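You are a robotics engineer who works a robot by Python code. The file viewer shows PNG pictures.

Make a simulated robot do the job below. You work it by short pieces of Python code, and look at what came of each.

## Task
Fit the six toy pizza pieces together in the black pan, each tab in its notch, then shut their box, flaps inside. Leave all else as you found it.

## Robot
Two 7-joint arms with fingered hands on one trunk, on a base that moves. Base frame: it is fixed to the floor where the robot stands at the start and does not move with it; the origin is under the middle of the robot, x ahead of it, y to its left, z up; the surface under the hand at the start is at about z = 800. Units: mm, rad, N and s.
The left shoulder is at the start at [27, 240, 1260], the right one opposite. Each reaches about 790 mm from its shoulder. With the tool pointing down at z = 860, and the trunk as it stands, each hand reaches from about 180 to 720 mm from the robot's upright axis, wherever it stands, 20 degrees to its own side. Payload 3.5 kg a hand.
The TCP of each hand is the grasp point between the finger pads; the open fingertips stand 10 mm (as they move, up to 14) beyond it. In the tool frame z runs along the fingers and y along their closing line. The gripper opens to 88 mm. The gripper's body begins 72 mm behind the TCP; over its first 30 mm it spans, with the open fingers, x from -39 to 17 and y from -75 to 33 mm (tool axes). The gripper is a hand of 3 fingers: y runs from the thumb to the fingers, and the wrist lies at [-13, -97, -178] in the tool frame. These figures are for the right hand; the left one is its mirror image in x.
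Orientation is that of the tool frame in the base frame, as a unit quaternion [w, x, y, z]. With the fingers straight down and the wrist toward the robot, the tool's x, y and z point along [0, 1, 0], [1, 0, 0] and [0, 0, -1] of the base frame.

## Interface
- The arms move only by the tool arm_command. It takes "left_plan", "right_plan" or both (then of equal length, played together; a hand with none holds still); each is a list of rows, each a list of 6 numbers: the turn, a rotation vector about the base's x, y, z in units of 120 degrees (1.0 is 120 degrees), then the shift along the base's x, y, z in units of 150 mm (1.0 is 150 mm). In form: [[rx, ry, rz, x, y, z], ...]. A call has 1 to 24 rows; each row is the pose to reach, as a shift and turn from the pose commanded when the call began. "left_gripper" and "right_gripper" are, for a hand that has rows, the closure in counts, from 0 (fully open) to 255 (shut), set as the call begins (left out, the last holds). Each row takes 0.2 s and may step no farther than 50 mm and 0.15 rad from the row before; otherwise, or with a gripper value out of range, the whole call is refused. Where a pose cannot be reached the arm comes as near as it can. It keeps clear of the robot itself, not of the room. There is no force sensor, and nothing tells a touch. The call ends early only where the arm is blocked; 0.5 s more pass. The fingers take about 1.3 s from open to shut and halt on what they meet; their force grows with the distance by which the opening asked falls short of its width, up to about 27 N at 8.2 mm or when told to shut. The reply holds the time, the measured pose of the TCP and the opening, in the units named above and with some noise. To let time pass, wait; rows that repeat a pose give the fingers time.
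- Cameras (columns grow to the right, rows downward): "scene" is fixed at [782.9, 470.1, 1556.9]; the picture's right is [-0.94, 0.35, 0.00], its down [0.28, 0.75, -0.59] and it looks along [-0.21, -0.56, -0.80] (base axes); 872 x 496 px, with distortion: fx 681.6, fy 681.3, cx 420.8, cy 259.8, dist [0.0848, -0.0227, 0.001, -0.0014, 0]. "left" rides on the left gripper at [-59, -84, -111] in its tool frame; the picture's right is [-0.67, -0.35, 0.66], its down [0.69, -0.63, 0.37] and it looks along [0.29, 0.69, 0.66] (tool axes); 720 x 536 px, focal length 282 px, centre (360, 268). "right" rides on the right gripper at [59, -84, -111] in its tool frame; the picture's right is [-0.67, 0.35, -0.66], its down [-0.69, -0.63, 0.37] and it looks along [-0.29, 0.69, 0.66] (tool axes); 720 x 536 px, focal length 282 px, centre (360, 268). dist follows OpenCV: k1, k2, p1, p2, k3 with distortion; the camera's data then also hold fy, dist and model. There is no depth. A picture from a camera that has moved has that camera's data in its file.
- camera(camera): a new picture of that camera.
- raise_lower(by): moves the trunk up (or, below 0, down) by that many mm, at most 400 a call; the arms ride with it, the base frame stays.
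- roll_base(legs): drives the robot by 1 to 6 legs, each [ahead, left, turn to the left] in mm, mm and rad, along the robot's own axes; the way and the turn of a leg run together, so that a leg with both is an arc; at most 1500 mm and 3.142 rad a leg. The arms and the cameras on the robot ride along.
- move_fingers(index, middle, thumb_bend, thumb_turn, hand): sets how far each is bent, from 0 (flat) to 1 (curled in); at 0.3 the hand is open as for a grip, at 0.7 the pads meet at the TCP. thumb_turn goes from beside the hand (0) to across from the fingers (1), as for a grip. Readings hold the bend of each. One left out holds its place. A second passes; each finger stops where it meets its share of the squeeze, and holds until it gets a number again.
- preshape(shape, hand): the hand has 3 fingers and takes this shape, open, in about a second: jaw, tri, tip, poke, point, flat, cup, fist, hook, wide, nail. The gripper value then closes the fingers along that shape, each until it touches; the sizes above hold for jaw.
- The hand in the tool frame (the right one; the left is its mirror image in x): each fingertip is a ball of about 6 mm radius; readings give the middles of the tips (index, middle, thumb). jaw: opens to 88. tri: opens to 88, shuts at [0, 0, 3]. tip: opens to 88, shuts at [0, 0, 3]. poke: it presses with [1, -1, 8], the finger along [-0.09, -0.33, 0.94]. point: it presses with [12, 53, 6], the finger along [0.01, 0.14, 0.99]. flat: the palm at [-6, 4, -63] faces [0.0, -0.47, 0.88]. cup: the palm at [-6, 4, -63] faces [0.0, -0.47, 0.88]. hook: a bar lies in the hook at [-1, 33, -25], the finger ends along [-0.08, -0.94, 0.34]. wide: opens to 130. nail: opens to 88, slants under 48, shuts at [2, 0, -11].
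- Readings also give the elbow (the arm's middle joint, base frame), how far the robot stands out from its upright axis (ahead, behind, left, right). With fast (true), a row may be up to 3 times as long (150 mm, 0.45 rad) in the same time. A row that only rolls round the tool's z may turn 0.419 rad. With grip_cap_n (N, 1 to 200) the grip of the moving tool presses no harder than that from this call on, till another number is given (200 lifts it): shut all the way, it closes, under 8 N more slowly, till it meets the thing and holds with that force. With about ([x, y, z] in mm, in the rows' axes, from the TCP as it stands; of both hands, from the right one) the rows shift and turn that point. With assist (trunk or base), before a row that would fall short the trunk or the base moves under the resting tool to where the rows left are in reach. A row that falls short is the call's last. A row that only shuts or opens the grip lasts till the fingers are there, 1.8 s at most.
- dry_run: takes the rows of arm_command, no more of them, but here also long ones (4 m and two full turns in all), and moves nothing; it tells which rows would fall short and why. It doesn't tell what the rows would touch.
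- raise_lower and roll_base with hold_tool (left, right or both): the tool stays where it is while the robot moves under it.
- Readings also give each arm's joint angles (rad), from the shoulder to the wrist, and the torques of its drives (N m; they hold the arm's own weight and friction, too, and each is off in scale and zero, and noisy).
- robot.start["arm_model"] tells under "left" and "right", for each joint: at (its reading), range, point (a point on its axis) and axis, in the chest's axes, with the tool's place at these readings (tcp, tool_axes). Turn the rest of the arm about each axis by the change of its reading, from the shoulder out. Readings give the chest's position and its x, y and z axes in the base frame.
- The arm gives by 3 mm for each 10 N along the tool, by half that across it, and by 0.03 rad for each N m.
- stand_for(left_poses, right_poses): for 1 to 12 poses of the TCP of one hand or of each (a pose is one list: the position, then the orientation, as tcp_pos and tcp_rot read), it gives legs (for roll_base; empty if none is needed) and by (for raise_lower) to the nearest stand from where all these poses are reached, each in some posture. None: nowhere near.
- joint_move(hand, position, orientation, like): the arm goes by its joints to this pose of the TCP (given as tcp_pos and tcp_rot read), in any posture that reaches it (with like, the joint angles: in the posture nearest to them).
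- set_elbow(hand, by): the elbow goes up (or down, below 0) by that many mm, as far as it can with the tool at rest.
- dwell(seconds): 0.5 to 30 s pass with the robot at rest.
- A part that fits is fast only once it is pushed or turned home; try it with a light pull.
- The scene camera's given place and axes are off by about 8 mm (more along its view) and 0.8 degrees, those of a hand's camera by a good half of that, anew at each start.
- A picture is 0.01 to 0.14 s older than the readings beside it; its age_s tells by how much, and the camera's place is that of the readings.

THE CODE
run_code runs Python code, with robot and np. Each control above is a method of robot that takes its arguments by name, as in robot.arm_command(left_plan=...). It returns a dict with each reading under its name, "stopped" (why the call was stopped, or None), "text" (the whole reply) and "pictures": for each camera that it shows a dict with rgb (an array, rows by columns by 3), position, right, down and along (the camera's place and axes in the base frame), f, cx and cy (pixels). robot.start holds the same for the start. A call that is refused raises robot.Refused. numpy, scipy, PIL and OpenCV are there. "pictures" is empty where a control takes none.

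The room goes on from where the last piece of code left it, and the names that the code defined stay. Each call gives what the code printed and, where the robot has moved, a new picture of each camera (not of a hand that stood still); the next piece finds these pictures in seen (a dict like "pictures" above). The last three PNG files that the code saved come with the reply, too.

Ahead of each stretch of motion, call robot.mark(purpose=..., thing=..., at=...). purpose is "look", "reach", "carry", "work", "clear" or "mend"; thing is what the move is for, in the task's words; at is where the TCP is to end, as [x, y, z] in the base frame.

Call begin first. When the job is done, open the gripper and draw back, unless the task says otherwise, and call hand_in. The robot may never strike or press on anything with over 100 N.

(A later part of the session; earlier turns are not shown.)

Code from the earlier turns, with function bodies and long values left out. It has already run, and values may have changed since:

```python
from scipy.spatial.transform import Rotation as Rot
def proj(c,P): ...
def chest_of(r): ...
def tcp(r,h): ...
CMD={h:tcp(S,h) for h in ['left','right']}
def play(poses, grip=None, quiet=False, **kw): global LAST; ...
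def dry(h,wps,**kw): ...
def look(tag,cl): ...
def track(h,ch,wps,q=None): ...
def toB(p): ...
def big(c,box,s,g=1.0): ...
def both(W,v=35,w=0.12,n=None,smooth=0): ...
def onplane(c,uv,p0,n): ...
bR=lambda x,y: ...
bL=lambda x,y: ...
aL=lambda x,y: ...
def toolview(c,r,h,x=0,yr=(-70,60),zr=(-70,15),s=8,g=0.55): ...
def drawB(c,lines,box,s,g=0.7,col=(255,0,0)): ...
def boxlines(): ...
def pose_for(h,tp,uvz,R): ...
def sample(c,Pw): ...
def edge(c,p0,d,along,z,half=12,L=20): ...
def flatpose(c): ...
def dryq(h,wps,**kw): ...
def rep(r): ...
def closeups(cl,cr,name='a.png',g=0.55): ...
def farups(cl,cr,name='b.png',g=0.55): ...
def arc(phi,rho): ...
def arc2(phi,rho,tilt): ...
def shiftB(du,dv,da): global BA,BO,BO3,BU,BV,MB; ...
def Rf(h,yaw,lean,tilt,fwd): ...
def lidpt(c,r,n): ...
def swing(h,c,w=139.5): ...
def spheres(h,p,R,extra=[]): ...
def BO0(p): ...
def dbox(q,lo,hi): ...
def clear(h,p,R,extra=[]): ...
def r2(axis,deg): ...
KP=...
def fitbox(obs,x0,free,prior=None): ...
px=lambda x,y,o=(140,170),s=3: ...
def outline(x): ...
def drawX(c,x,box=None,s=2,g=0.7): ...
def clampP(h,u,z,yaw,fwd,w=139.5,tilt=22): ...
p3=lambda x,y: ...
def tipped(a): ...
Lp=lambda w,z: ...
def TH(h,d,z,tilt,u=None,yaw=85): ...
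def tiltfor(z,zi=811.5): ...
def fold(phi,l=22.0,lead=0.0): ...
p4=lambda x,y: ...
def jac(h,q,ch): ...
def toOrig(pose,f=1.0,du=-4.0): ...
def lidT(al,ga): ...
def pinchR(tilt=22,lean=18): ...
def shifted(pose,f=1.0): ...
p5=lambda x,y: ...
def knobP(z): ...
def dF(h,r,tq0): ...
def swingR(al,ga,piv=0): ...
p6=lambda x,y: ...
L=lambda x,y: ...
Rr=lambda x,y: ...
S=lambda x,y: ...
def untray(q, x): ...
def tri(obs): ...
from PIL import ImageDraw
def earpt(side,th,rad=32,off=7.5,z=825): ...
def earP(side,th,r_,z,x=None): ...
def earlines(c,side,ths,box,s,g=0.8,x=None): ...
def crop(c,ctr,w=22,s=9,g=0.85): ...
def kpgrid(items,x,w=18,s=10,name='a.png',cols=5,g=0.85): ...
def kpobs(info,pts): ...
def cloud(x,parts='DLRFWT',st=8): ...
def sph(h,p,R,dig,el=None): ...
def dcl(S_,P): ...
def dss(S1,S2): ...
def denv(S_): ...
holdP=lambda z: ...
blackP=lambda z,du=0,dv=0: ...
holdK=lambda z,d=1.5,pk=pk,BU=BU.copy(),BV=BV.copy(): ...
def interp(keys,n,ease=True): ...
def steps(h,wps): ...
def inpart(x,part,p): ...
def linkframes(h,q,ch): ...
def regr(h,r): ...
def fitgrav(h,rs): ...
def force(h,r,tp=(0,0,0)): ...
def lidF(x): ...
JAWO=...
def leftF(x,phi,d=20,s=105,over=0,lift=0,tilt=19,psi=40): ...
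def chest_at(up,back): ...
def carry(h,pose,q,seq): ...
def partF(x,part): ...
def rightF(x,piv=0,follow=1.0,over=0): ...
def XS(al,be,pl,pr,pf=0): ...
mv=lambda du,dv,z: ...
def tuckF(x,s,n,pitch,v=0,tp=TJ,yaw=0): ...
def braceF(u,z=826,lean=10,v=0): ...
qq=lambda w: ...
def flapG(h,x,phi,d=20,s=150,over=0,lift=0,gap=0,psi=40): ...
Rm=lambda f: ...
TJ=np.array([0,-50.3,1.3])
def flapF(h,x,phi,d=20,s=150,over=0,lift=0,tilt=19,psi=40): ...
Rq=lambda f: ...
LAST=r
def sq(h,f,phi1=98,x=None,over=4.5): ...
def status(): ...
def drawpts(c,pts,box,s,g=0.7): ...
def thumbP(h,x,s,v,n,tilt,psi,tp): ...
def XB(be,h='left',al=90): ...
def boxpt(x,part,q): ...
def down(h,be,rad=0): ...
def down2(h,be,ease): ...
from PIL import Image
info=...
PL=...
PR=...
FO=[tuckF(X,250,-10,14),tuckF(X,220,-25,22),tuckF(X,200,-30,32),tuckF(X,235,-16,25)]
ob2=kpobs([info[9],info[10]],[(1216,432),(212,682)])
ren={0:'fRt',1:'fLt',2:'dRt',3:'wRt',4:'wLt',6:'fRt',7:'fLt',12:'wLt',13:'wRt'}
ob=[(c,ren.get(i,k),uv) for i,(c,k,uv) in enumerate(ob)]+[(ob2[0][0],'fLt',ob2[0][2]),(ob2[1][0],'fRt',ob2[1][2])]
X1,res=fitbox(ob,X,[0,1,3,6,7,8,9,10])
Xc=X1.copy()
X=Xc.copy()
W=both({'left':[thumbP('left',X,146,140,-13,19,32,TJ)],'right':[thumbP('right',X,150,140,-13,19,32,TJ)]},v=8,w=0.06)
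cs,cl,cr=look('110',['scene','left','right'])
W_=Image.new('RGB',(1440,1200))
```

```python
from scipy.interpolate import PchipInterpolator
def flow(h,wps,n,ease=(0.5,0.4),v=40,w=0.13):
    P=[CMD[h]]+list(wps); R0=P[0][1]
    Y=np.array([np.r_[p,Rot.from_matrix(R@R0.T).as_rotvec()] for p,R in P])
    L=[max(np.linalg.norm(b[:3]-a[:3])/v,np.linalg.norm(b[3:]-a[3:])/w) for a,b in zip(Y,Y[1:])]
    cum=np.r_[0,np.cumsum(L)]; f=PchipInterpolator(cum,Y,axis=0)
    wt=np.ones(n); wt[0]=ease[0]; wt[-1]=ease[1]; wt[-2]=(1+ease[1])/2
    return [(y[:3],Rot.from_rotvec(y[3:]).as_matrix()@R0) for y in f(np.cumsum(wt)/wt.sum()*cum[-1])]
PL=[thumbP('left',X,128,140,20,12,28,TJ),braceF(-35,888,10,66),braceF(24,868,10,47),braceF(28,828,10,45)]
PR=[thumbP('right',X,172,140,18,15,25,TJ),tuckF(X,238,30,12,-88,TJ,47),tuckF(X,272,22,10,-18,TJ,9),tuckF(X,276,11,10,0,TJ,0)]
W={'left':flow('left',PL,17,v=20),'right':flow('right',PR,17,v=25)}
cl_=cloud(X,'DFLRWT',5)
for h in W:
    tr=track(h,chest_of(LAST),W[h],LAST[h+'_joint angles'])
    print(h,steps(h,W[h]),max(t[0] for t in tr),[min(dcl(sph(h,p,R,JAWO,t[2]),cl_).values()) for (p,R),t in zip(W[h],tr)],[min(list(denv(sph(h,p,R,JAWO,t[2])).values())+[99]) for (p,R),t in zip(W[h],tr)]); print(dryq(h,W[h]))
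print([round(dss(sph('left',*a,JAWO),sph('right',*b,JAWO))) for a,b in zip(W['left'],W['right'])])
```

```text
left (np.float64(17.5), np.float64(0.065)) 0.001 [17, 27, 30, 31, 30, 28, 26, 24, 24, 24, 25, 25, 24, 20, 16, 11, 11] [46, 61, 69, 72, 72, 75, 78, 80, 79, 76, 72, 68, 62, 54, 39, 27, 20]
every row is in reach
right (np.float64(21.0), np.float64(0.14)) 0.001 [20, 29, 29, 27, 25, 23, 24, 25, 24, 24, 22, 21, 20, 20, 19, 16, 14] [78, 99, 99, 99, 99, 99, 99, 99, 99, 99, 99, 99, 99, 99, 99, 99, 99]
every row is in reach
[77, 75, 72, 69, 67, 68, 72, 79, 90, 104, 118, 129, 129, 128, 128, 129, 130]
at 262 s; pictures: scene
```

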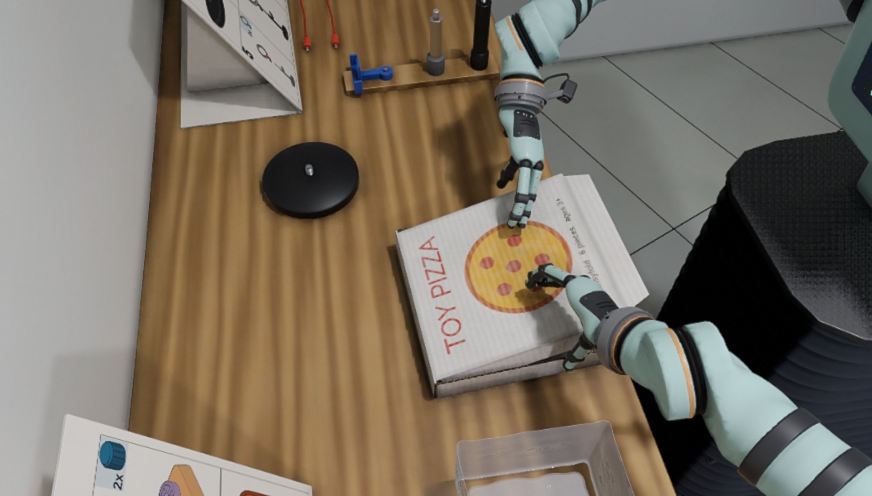

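```python
robot.mark(purpose='reach',thing='front flap of the pizza box (left hand braces the rear wall)',at=[float(a) for a in W['right'][-1][0].round()])
r=play(W)
for h in ('left','right'): print(h,force(h,LAST,TJ)[0])
cs,cl,cr=look('111',['scene','left','right'])
drawX(cs,X,(330,100,760,496),2.4,0.9).save('a.png')
drawX(cl,X,None,1.6).save('b.png')
drawX(cr,X,None,1.6).save('c.png')
```

```text
t 265.9 stopped None
left [661.9  70.5 830.5] err [-0.8   1.05  0.53] [ 0.02 -0.12  0.17] open 83.2 tips [[-5.2, 49.7, 1.8], [9.2, 50.1, 2.7], [0.6, -49.9, 1.5]] q [1.395, 0.457, -1.178, 0.791, 2.149, -1.077, -0.888] tq [10.39, 7.36, 5.44, 1.42, 0.13, 0.2, 0.06] elbow [431.5, 347.4, 1064.2]
right [417.4  58.2 923.9] err [0.4  1.6  0.27] [ 0.08 -0.19  0.15] open 85.9 tips [[5.9, 49.0, 2.0], [-8.6, 49.9, 3.2], [-0.4, -49.9, 1.0]] q [1.56, 0.695, -1.339, 2.215, 1.578, -2.0, 2.45] tq [10.93, 5.74, 3.85, 0.24, -0.27, -0.19, 0.08] elbow [322.0, -231.3, 1132.0]
left [ 0.1 -0.2 -1.6]
right [-0.  -0.2  0.1]
at 266 s; pictures: scene, right, left, a.png, b.png, c.png
```

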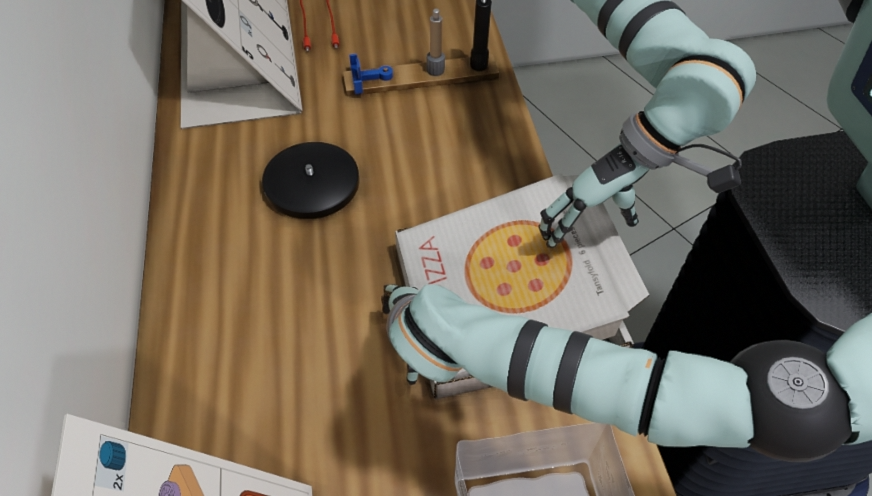

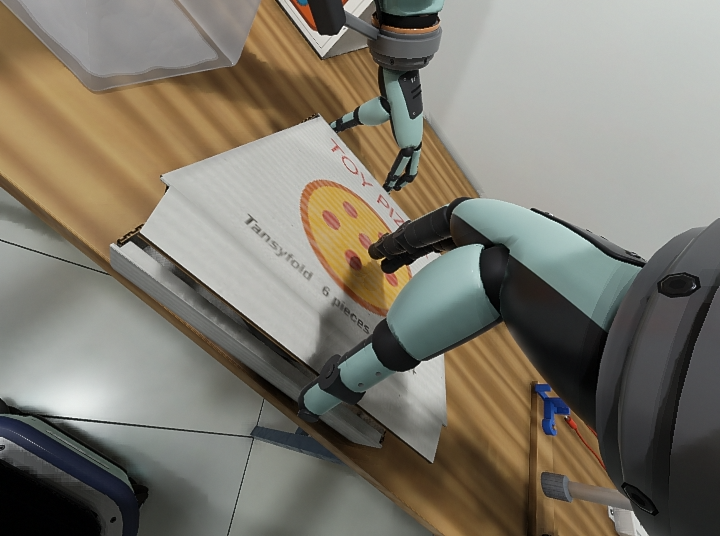

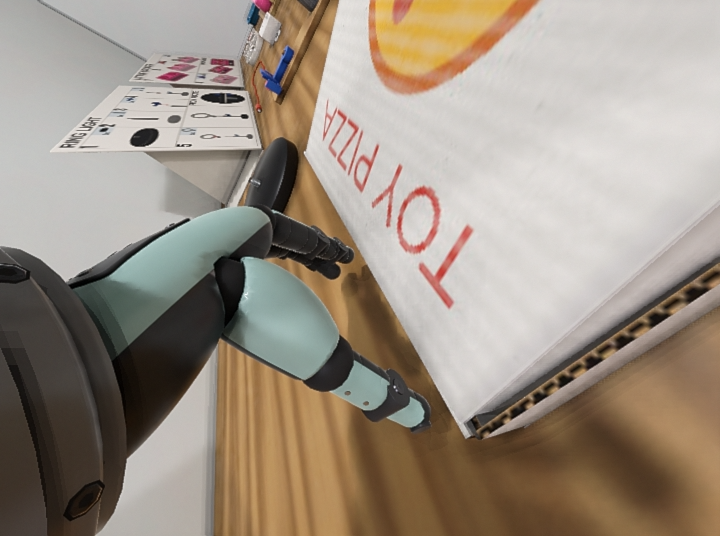

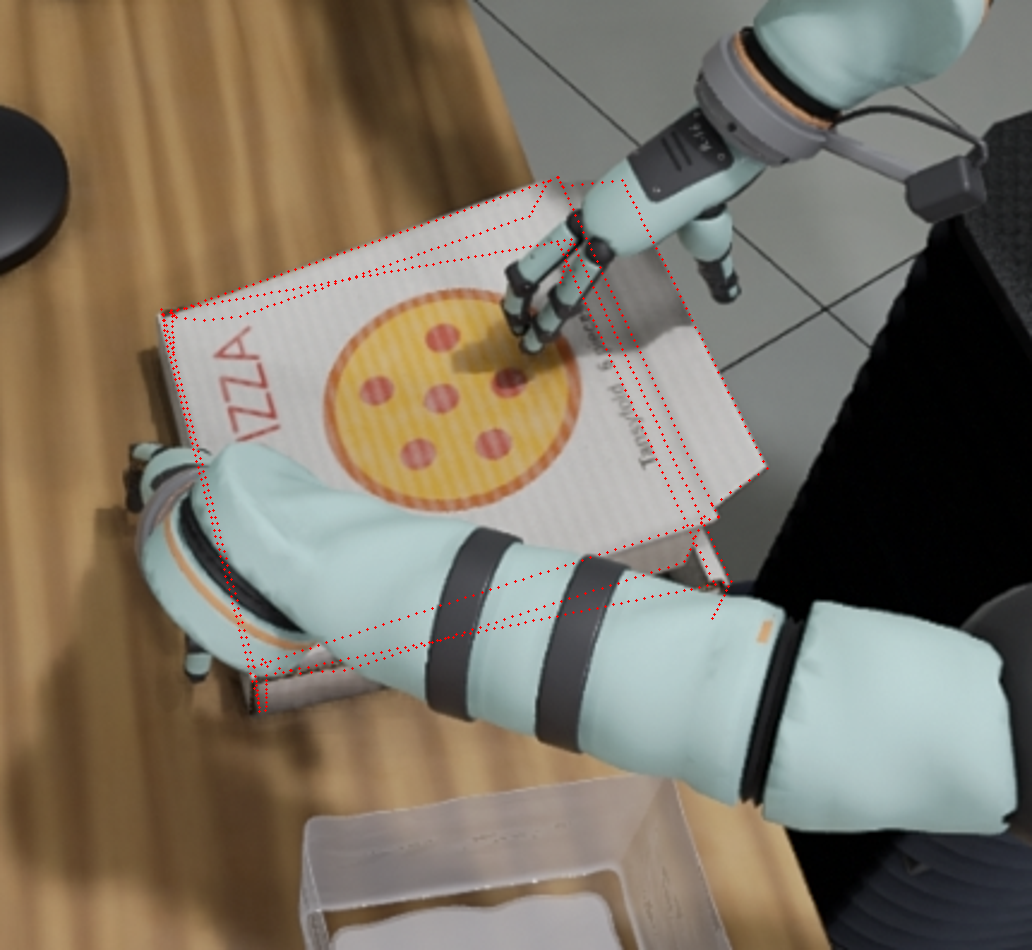

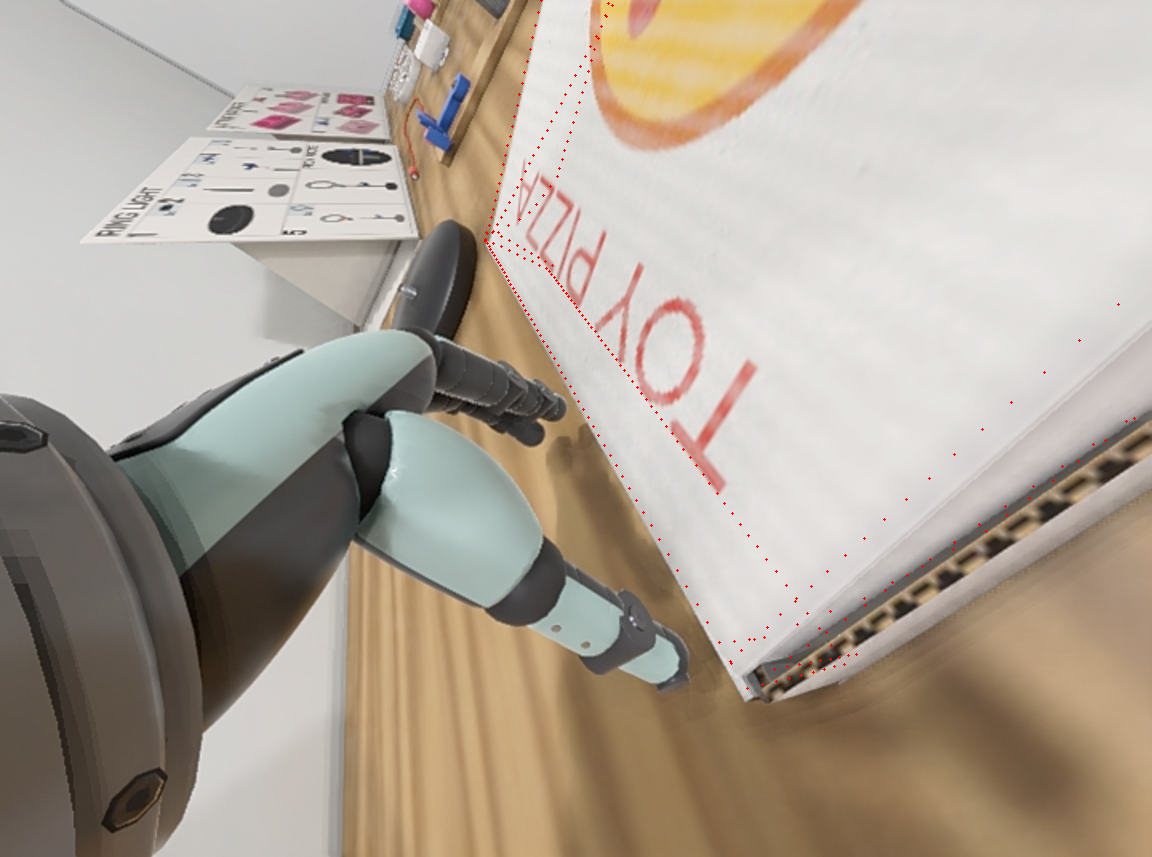

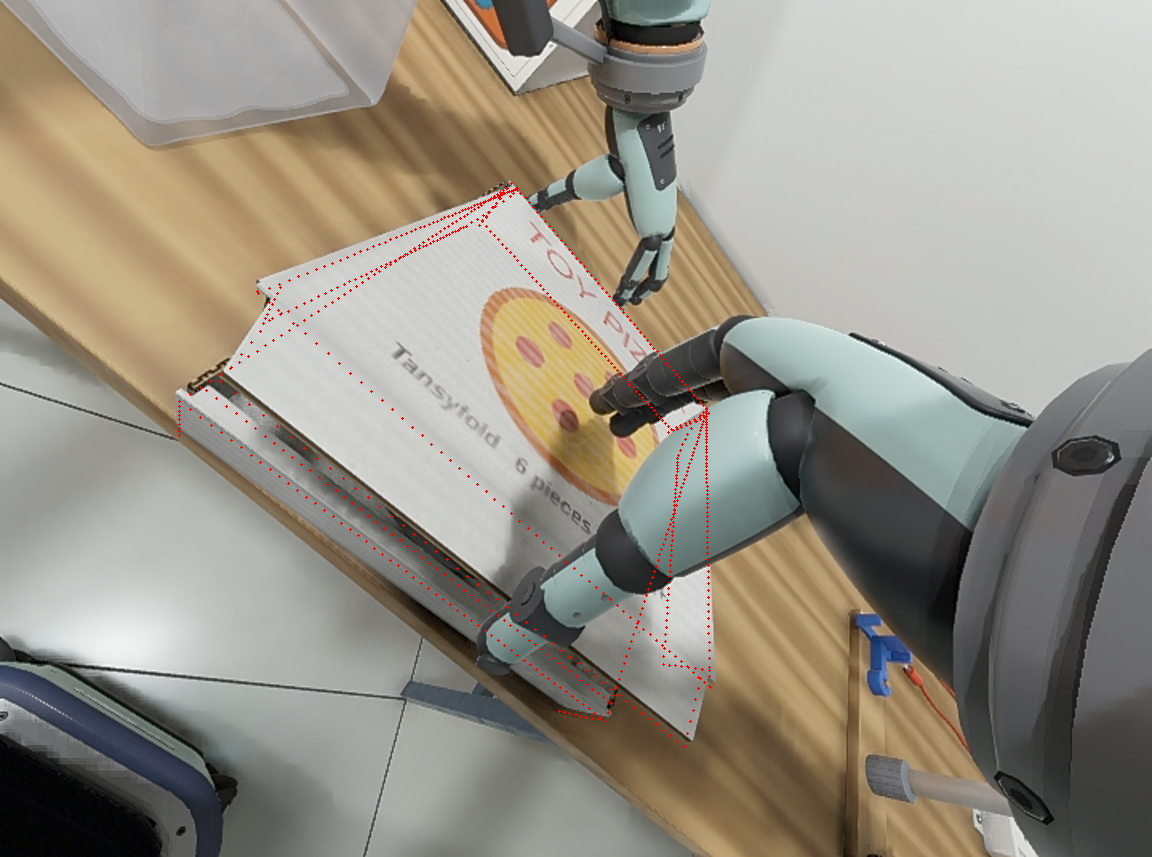

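```python
info=kpgrid([(cr,'fLt'),(cr,'fRt'),(cr,'dLt'),(cr,'dRt'),(cr,'wLt'),(cr,'tfL'),(cr,'tfR'),(cl,'wLt'),(cl,'wRt'),(cs,'fLt'),(cs,'dLt'),(cs,'tfL')],X,w=14,s=12,cols=4)
im=drawX(cr,X,(260,330,380,440),9); d=ImageDraw.Draw(im); p,R=tcp(LAST,'right'); c=p+R@np.array(LAST['right_fingertips'][2])
uv=np.asarray(proj(cr,c)).ravel(); dist=np.linalg.norm(c-cr['position']); rr=6/dist*282*1.25*9
x_,y_=(uv[0]-260+.5)*9,(uv[1]-330+.5)*9
pts=[]
ax=(c-cr['position'])/dist; e1=np.cross(ax,[0,0,1]); e1/=np.linalg.norm(e1); e2=np.cross(ax,e1)
for t in np.linspace(0,2*np.pi,40):
    q=np.asarray(proj(cr,c+6*(np.cos(t)*e1+np.sin(t)*e2))).ravel(); xx,yy=(q[0]-260+.5)*9,(q[1]-330+.5)*9; d.ellipse((xx-2,yy-2,xx+2,yy+2),fill=(0,255,0))
im.save('b.png')
```

```text
at 266 s; pictures: a.png, b.png
```

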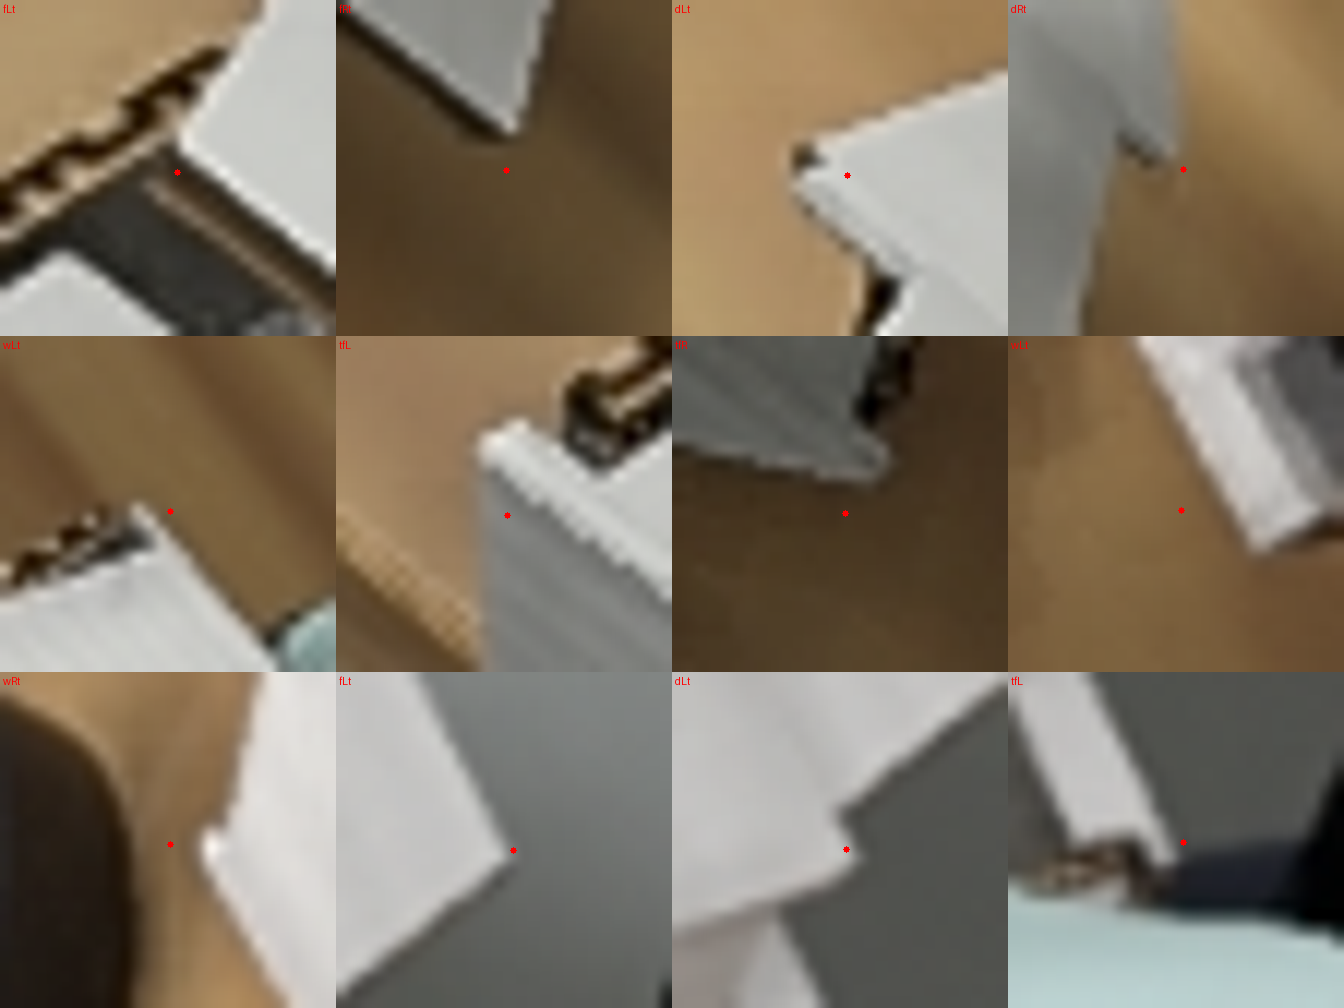

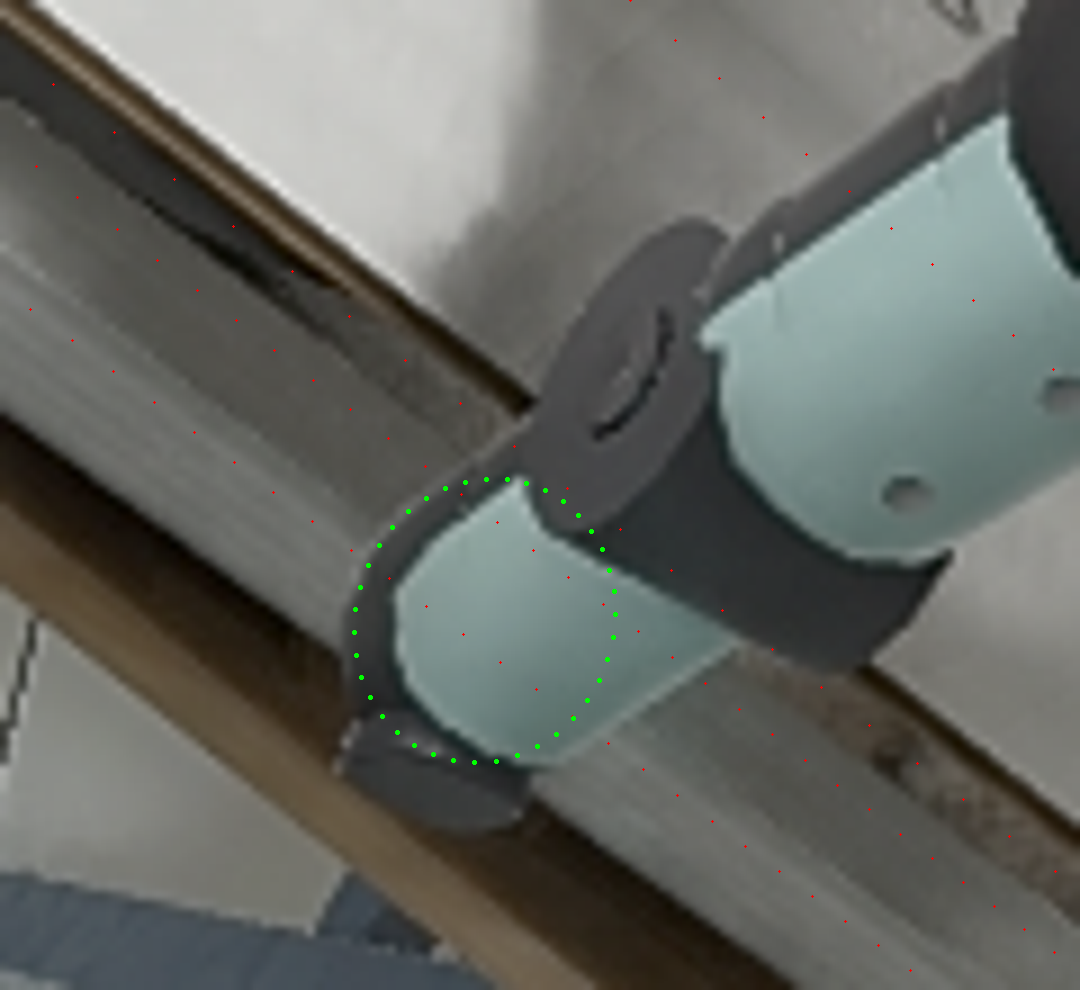

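```python
ob=kpobs(info,[(178,143),(517,134),None,None,(140,503),None,None,(1256,553),(200,852),(511,856),None,None])
o,M=lidF(X)
def rayof(c,uv):
    d=np.asarray(c['along'])+np.asarray(c['right'])*(uv[0]-c['cx'])/c['f']+np.asarray(c['down'])*(uv[1]-c['cy'])/c['f']; return np.asarray(c['position']),d/np.linalg.norm(d)
for n_ in (-1.5,0,1.5,3,4.5):
    out=[]
    for c,k,uv in ob[:2]+[(cr,'e',(260+420/9,330+317/9))]:
        a,d=rayof(c,uv); t=(n_-(a-o)@M[:,2])/(d@M[:,2]); out.append((M.T@(a+t*d-o)).round(1))
    print(n_,out,round(out[0][1]-out[1][1],1))
Xr,res=fitbox(ob[:3],X,[0,1,3,7]); print(res.round(1))
Xa,res=fitbox(ob,X,[0,1,3,6,7]); print(res.round(1))
for xx in (X,Xr,Xa):
    o_,M_=lidF(xx); p,R=tcp(LAST,'right'); print((M_.T@(p+R@np.array(LAST['right_fingertips'][2])-o_)).round(1), (M_.T@(CMD['right'][0]+CMD['right'][1]@TJ-o_)).round(1), toB(boxpt(xx,'W',(43,0,-1.5))).round(1))
p,R=tcp(LAST,'left'); print([toB(p+R@np.array(t_)).round(1) for t_ in LAST['left_fingertips']])
for c,k,uv in ob[3:5]:
    a,d=rayof(c,uv); t=(844.5-a[2])/d[2]; print(k,toB(a+t*d).round(1),toB(boxpt(X,*KP[k])).round(1))
for uv in ((600/1.6,440/1.6),(680/1.6,583/1.6),(520/1.6,298/1.6)):
    a,d=rayof(cl,uv); t=(846.5-a[2])/d[2]; print(toB(a+t*d).round(1))
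big(cl,(250,190,400,320),7,0.6).save('a.png')
```

```text
-1.5 [array([256.1,  96.2,  -1.5]), array([255. , -99.4,  -1.5]), array([256.4,   4. ,  -1.5])] 195.6
0 [array([257.2,  95.7,  -0. ]), array([256.1, -97.3,   0. ]), array([257.5,   4.8,  -0. ])] 193.0
1.5 [array([258.2,  95.2,   1.5]), array([257.1, -95.2,   1.5]), array([258.5,   5.5,   1.5])] 190.4
3 [array([259.2,  94.8,   3. ]), array([258.2, -93.2,   3. ]), array([259.5,   6.2,   3. ])] 188.0
4.5 [array([260.3,  94.3,   4.5]), array([259.2, -91.1,   4.5]), array([260.5,   6.9,   4.5])] 185.4
{'du': -5.6, 'dv': 0.7, 'dz': 0.0, 'yaw': -0.5, 'tilt': 0.0, 'roll': 0.0, 'alpha': 86.7, 'gamma': 78.5, 'phiL': 81.5, 'phiR': 79.9, 'phiF': 0.1} rms 0.64
[-0.2  0.1  0.2 -0.   1.3 -0.9]
{'du': -13.8, 'dv': 0.2, 'dz': 0.0, 'yaw': -0.7, 'tilt': 0.0, 'roll': 0.0, 'alpha': 75.4, 'gamma': 89.5, 'phiL': 81.5, 'phiR': 79.9, 'phiF': 0.1} rms 0.61
[-0.1 -0.2 -0.2  0.6  0.8  0.9  0.1  0.1 -0.6  1.5  0.1 -0.3]
[275.5   1.1  11.5] [276.  -0.  11.] [  2.2  -1.3 844. ]
[276.3   0.7  10.5] [276.7  -0.4  10. ] [  3.    0.7 844. ]
[276.2   0.6  10.5] [276.7  -0.6  10. ] [  2.5   0.  842.2]
[array([ 22.1,  -3.8, 827.8]), array([ 36.4,  -4.1, 829.4]), array([ 27.4,  95.8, 829.2])]
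wLt [  2.4 115.9 844.5] [  4.  114.2 844. ]
wRt [  -1.5 -109.3  844.5] [   0.5 -116.8  844. ]
[ -1.1  47.8 846.5]
[  0.2  92.8 846.5]
[ -3.4 -39.1 846.5]
at 266 s; pictures: a.png
```

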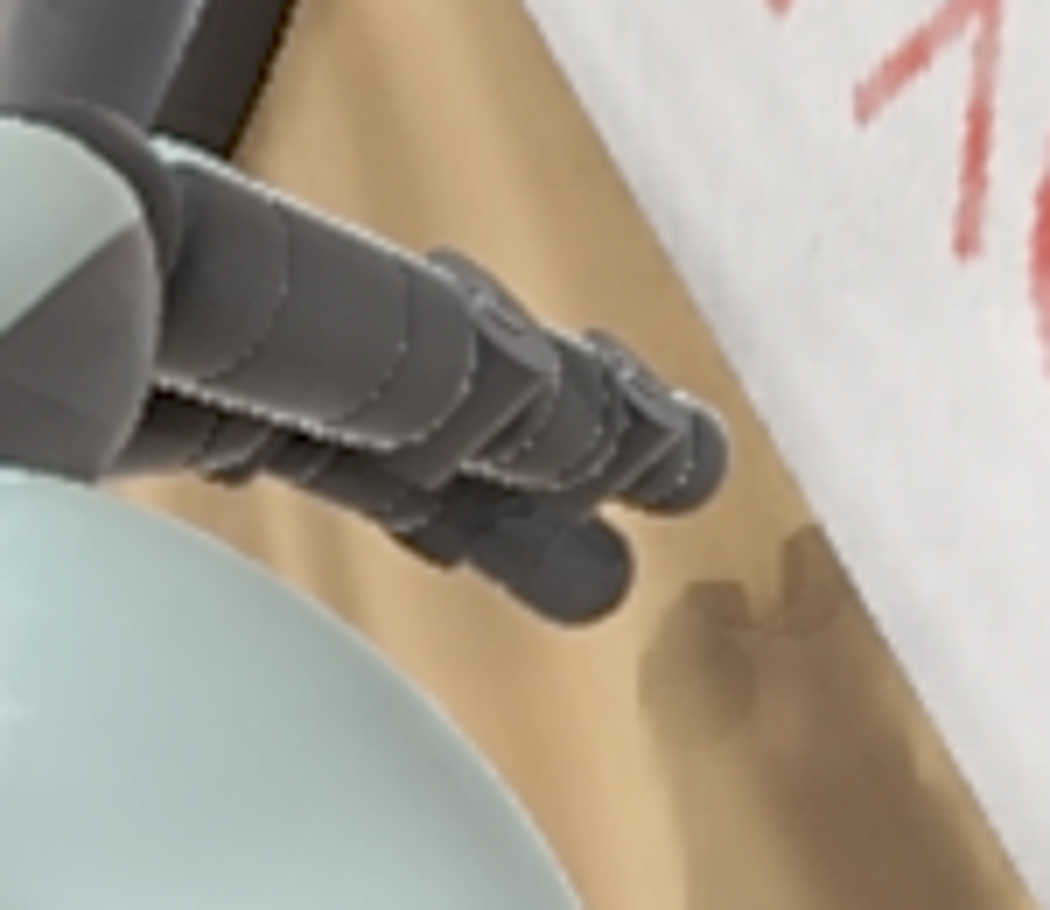

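```python
def foldpt(phi,ty=0.42,Fn=2.0,Cs=0.62,Cn=0.3,r_=5.5):
    f=np.radians(phi); pitch=np.interp(phi,[0,15,35,60,90,115],[10,13,18,23,28,33])
    tau=min(ty*phi/46,ty); Fn_=min(Fn,tau/0.031) if phi<90 else Fn*(1-(phi-90)/10)
    Fs=max((tau-Fn_*0.031*np.cos(f))/(0.031*max(np.sin(f),1e-3)),0)
    if phi<20: Fs=min(Fs,phi*0.6)
    eps=12-(pitch-10); roll=max(0,phi-(90-eps)); eps-=roll
    d=31-r_*np.radians(roll)
    c=np.array([227.6,0.7])+d*np.array([np.cos(f),-np.sin(f)])+1.5*np.array([np.sin(f),np.cos(f)])+r_*np.array([np.cos(np.radians(eps)),np.sin(np.radians(eps))])
    return c-np.array([Cs*Fs,Cn*Fn_])-np.array([-0.5,0.5]),pitch,Fs,c
for phi in (0,5,10,15,25,35,46,60,75,90,100,112): print(phi,[np.round(a,1) for a in foldpt(phi)])
def foldrows(phis):
    R_=[];L_=[]
    for phi in phis:
        c,pitch,Fs,_=foldpt(phi); R_.append(tuckF(X,c[0],c[1],pitch,-1,TJ,0)); L_.append(braceF(20.5-0.3*Fs,828,10,45))
    return R_,L_
R_,L_=foldrows([0,5,10,15,21,28,35])
W={'right':[tuckF(X,271.5,8,10,-0.5),tuckF(X,267,4.7,10,-1)]+R_,'left':[braceF(25,828,10,45),braceF(22,828,10,45)]+L_}
print([steps(h,W[h]) for h in W])
robot.mark(purpose='work',thing='front flap of the pizza box',at=[float(a) for a in W['right'][-1][0].round()])
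r=play(W)
print('right',force('right',LAST,LAST['right_fingertips'][2])[0],'left',force('left',LAST,(-14,52,-15))[0])
cs,cl,cr=look('112',['scene','left','right'])
p,R=tcp(LAST,'right'); print((M.T@(p+R@np.array(LAST['right_fingertips'][2])-o)).round(1))
Xt=Xr.copy(); Xt[10]=35
drawX(cs,Xt,(330,100,760,496),2.4,0.9).save('a.png')
drawX(cl,Xt,None,1.3).save('b.png')
drawX(cr,Xt,(60,80,520,536),2.3).save('c.png')
```

```text
0 [array([264.5,   2.8]), np.float64(10.0), np.float64(0.0), array([264. ,   3.3])]
5 [array([264.5,  -0.4]), np.float64(11.0), np.float64(0.1), array([264. ,   0.5])]
10 [array([260.8,  -3.4]), np.float64(12.0), np.float64(5.6), array([263.8,  -2.3])]
15 [array([258.3,  -6.1]), np.float64(13.0), np.float64(9.0), array([263.4,  -5. ])]
25 [array([254.2, -11.5]), np.float64(15.5), np.float64(13.1), array([261.8, -10.4])]
35 [array([250.5, -16.6]), np.float64(18.0), np.float64(15.1), array([259.3, -15.5])]
46 [array([245.7, -21.5]), np.float64(20.2), np.float64(16.9), array([255.7, -20.4])]
60 [array([241.4, -26.6]), np.float64(23.0), np.float64(14.5), array([249.9, -25.5])]
75 [array([234.7, -30.3]), np.float64(25.5), np.float64(13.5), array([242.6, -29.2])]
90 [array([226.7, -32. ]), np.float64(28.0), np.float64(13.5), array([234.6, -30.9])]
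100 [array([221.1, -31.4]), np.float64(30.0), np.float64(13.8), array([229.1, -30.9])]
112 [array([214.9, -29.4]), np.float64(32.4), np.float64(13.6), array([222.9, -29.6])]
[(np.float64(5.6), np.float64(0.031)), (np.float64(3.0), np.float64(0.0))]
t 268.2 stopped None
right [431.1  55.2 897.9] err [-3.22  2.03  0.38] [-0.08  0.27  0.15] open 82.8 tips [[5.9, 49.0, 2.0], [-8.6, 49.9, 3.2], [-0.4, -56.0, -1.3]] q [1.485, 0.665, -1.407, 2.211, 1.353, -2.026, 2.482] tq [12.34, 7.13, 4.01, -1.83, -1.54, -1.42, 0.25] elbow [317.7, -227.8, 1106.0]
left [650.9  72.7 829.4] err [ 0.15  1.76 -0.57] [ 0.11 -0.11  0.53] open 80.8 tips [[-4.0, 48.0, 2.4], [9.2, 50.1, 2.7], [0.6, -49.9, 1.5]] q [1.381, 0.51, -1.199, 0.909, 2.107, -1.037, -0.817] tq [9.84, 2.5, 5.33, 2.89, 1.16, -0.64, 0.04] elbow [433.6, 362.9, 1064.0]
right [ 8.4 -0.3 -1.7] left [-7.7 -3.  -0.9]
[260.2   0.  -16.1]
at 268 s; pictures: scene, right, left, a.png, b.png, c.png
```

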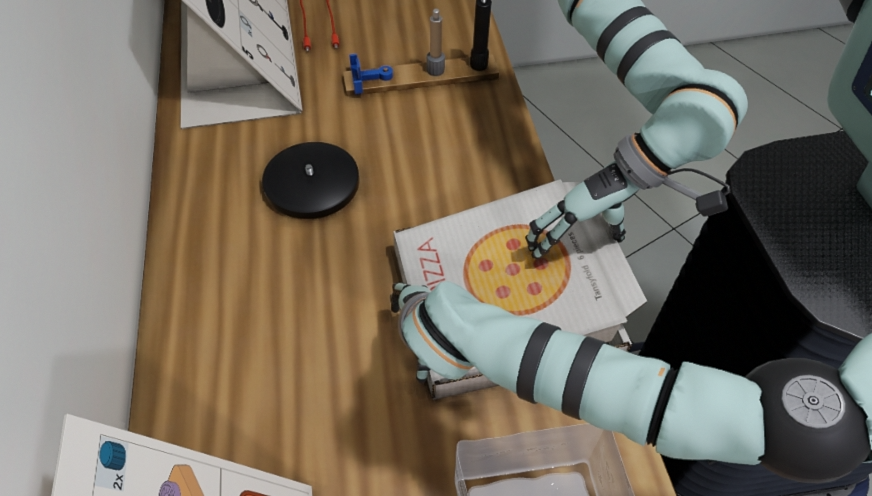

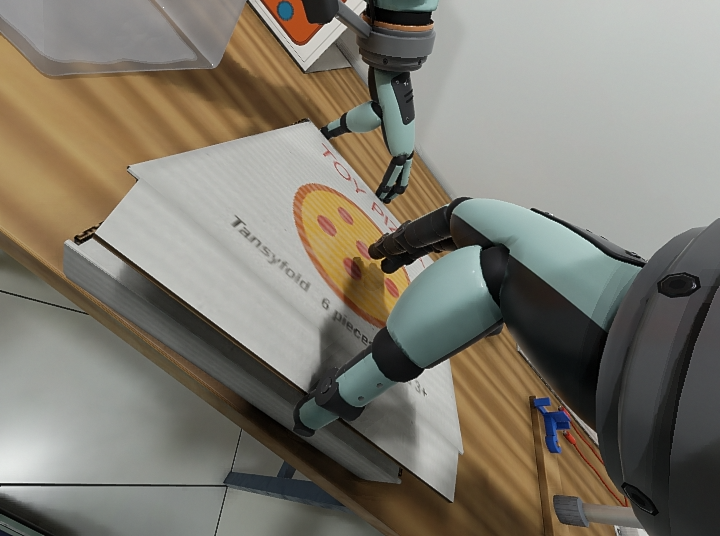

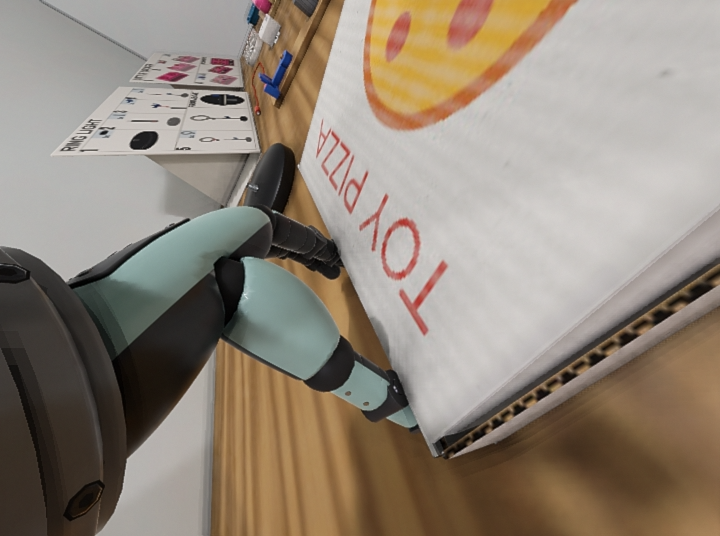

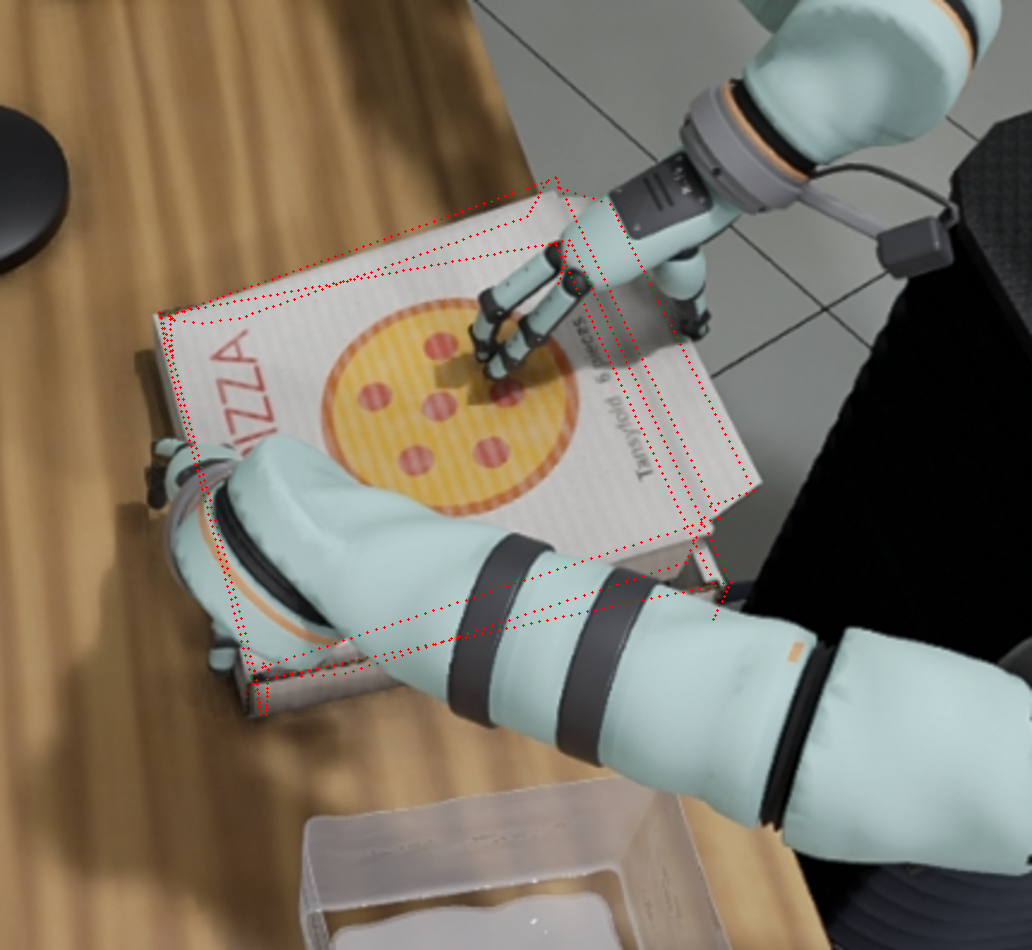

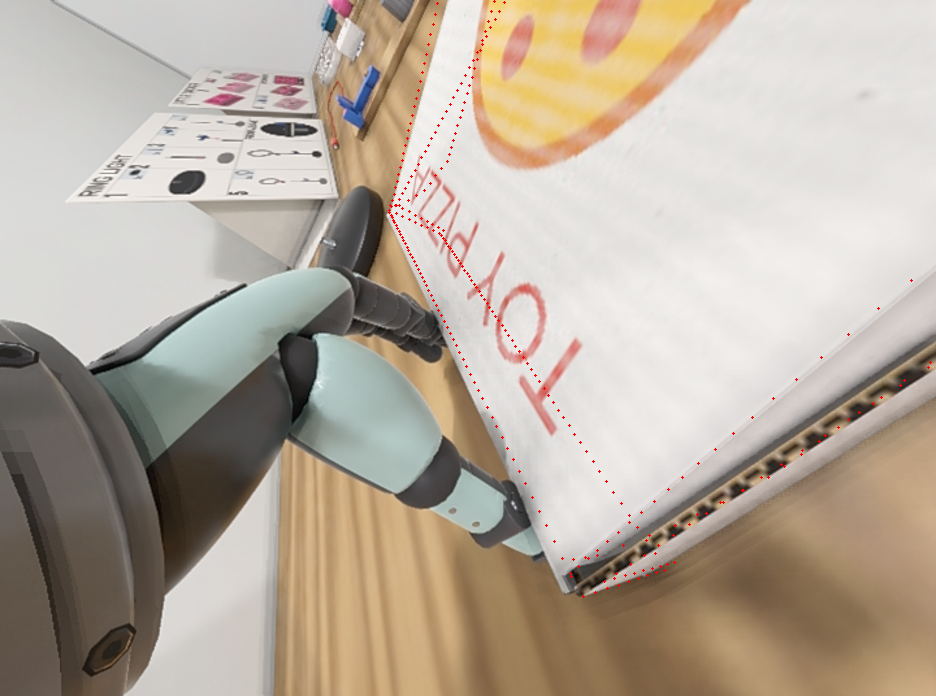

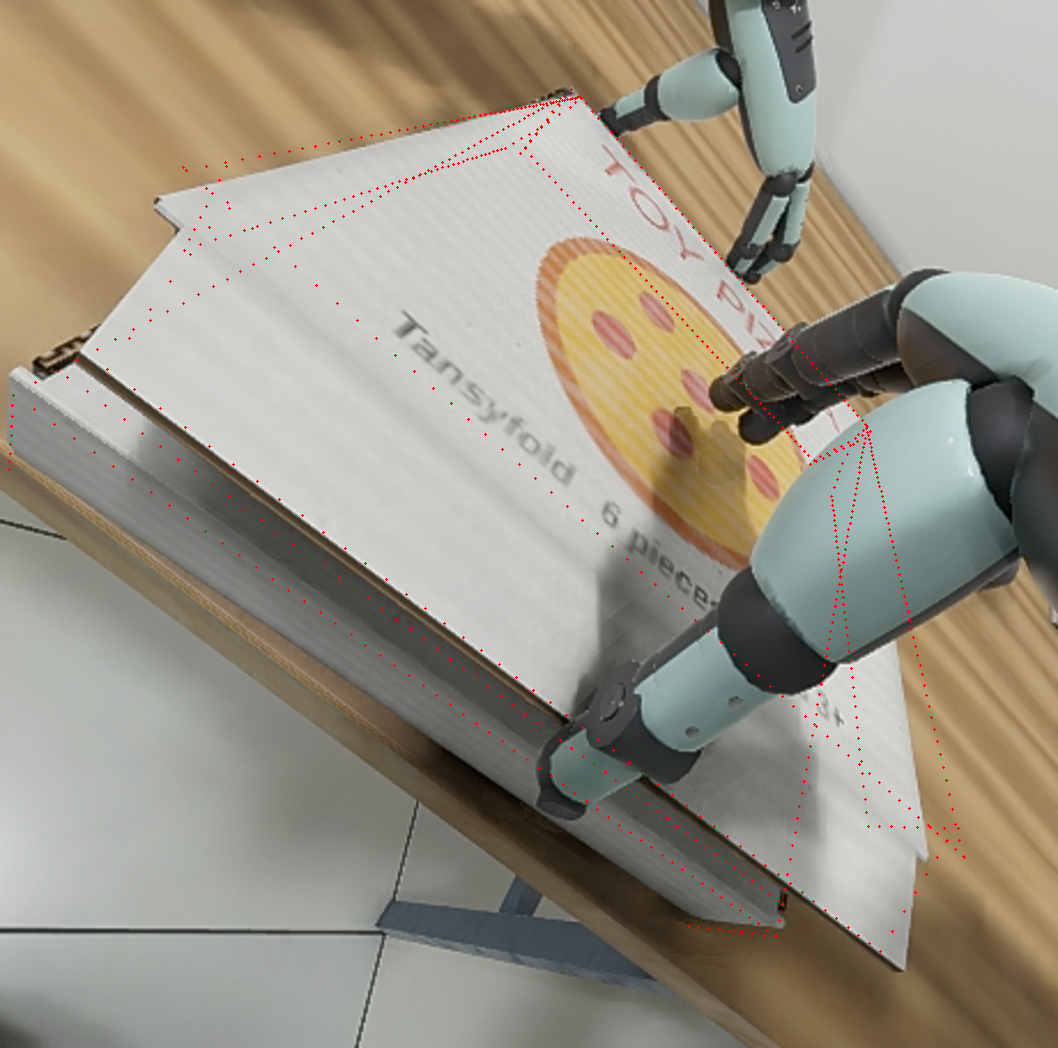

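```python
Xt=Xr.copy(); Xt[0]+=1.5; Xt[7]+=3.3; Xt[10]=8
KP.update({'nLt':('D',(271,104,-1.5)),'nRt':('D',(271,-104,-1.5))})
info=kpgrid([(cr,'fLt'),(cr,'fRt'),(cr,'dLt'),(cr,'dRt'),(cr,'wLt'),(cr,'tfL'),(cr,'tfR'),(cl,'wLt'),(cl,'wRt'),(cs,'fLt'),(cs,'dLt'),(cs,'dRt'),(cs,'wRt'),(cs,'tfL'),(cs,'wLt')],Xt,w=14,s=10,cols=5)
big(cr,(270,360,370,460),9,0.6).save('b.png')
```

```text
at 268 s; pictures: a.png, b.png
```

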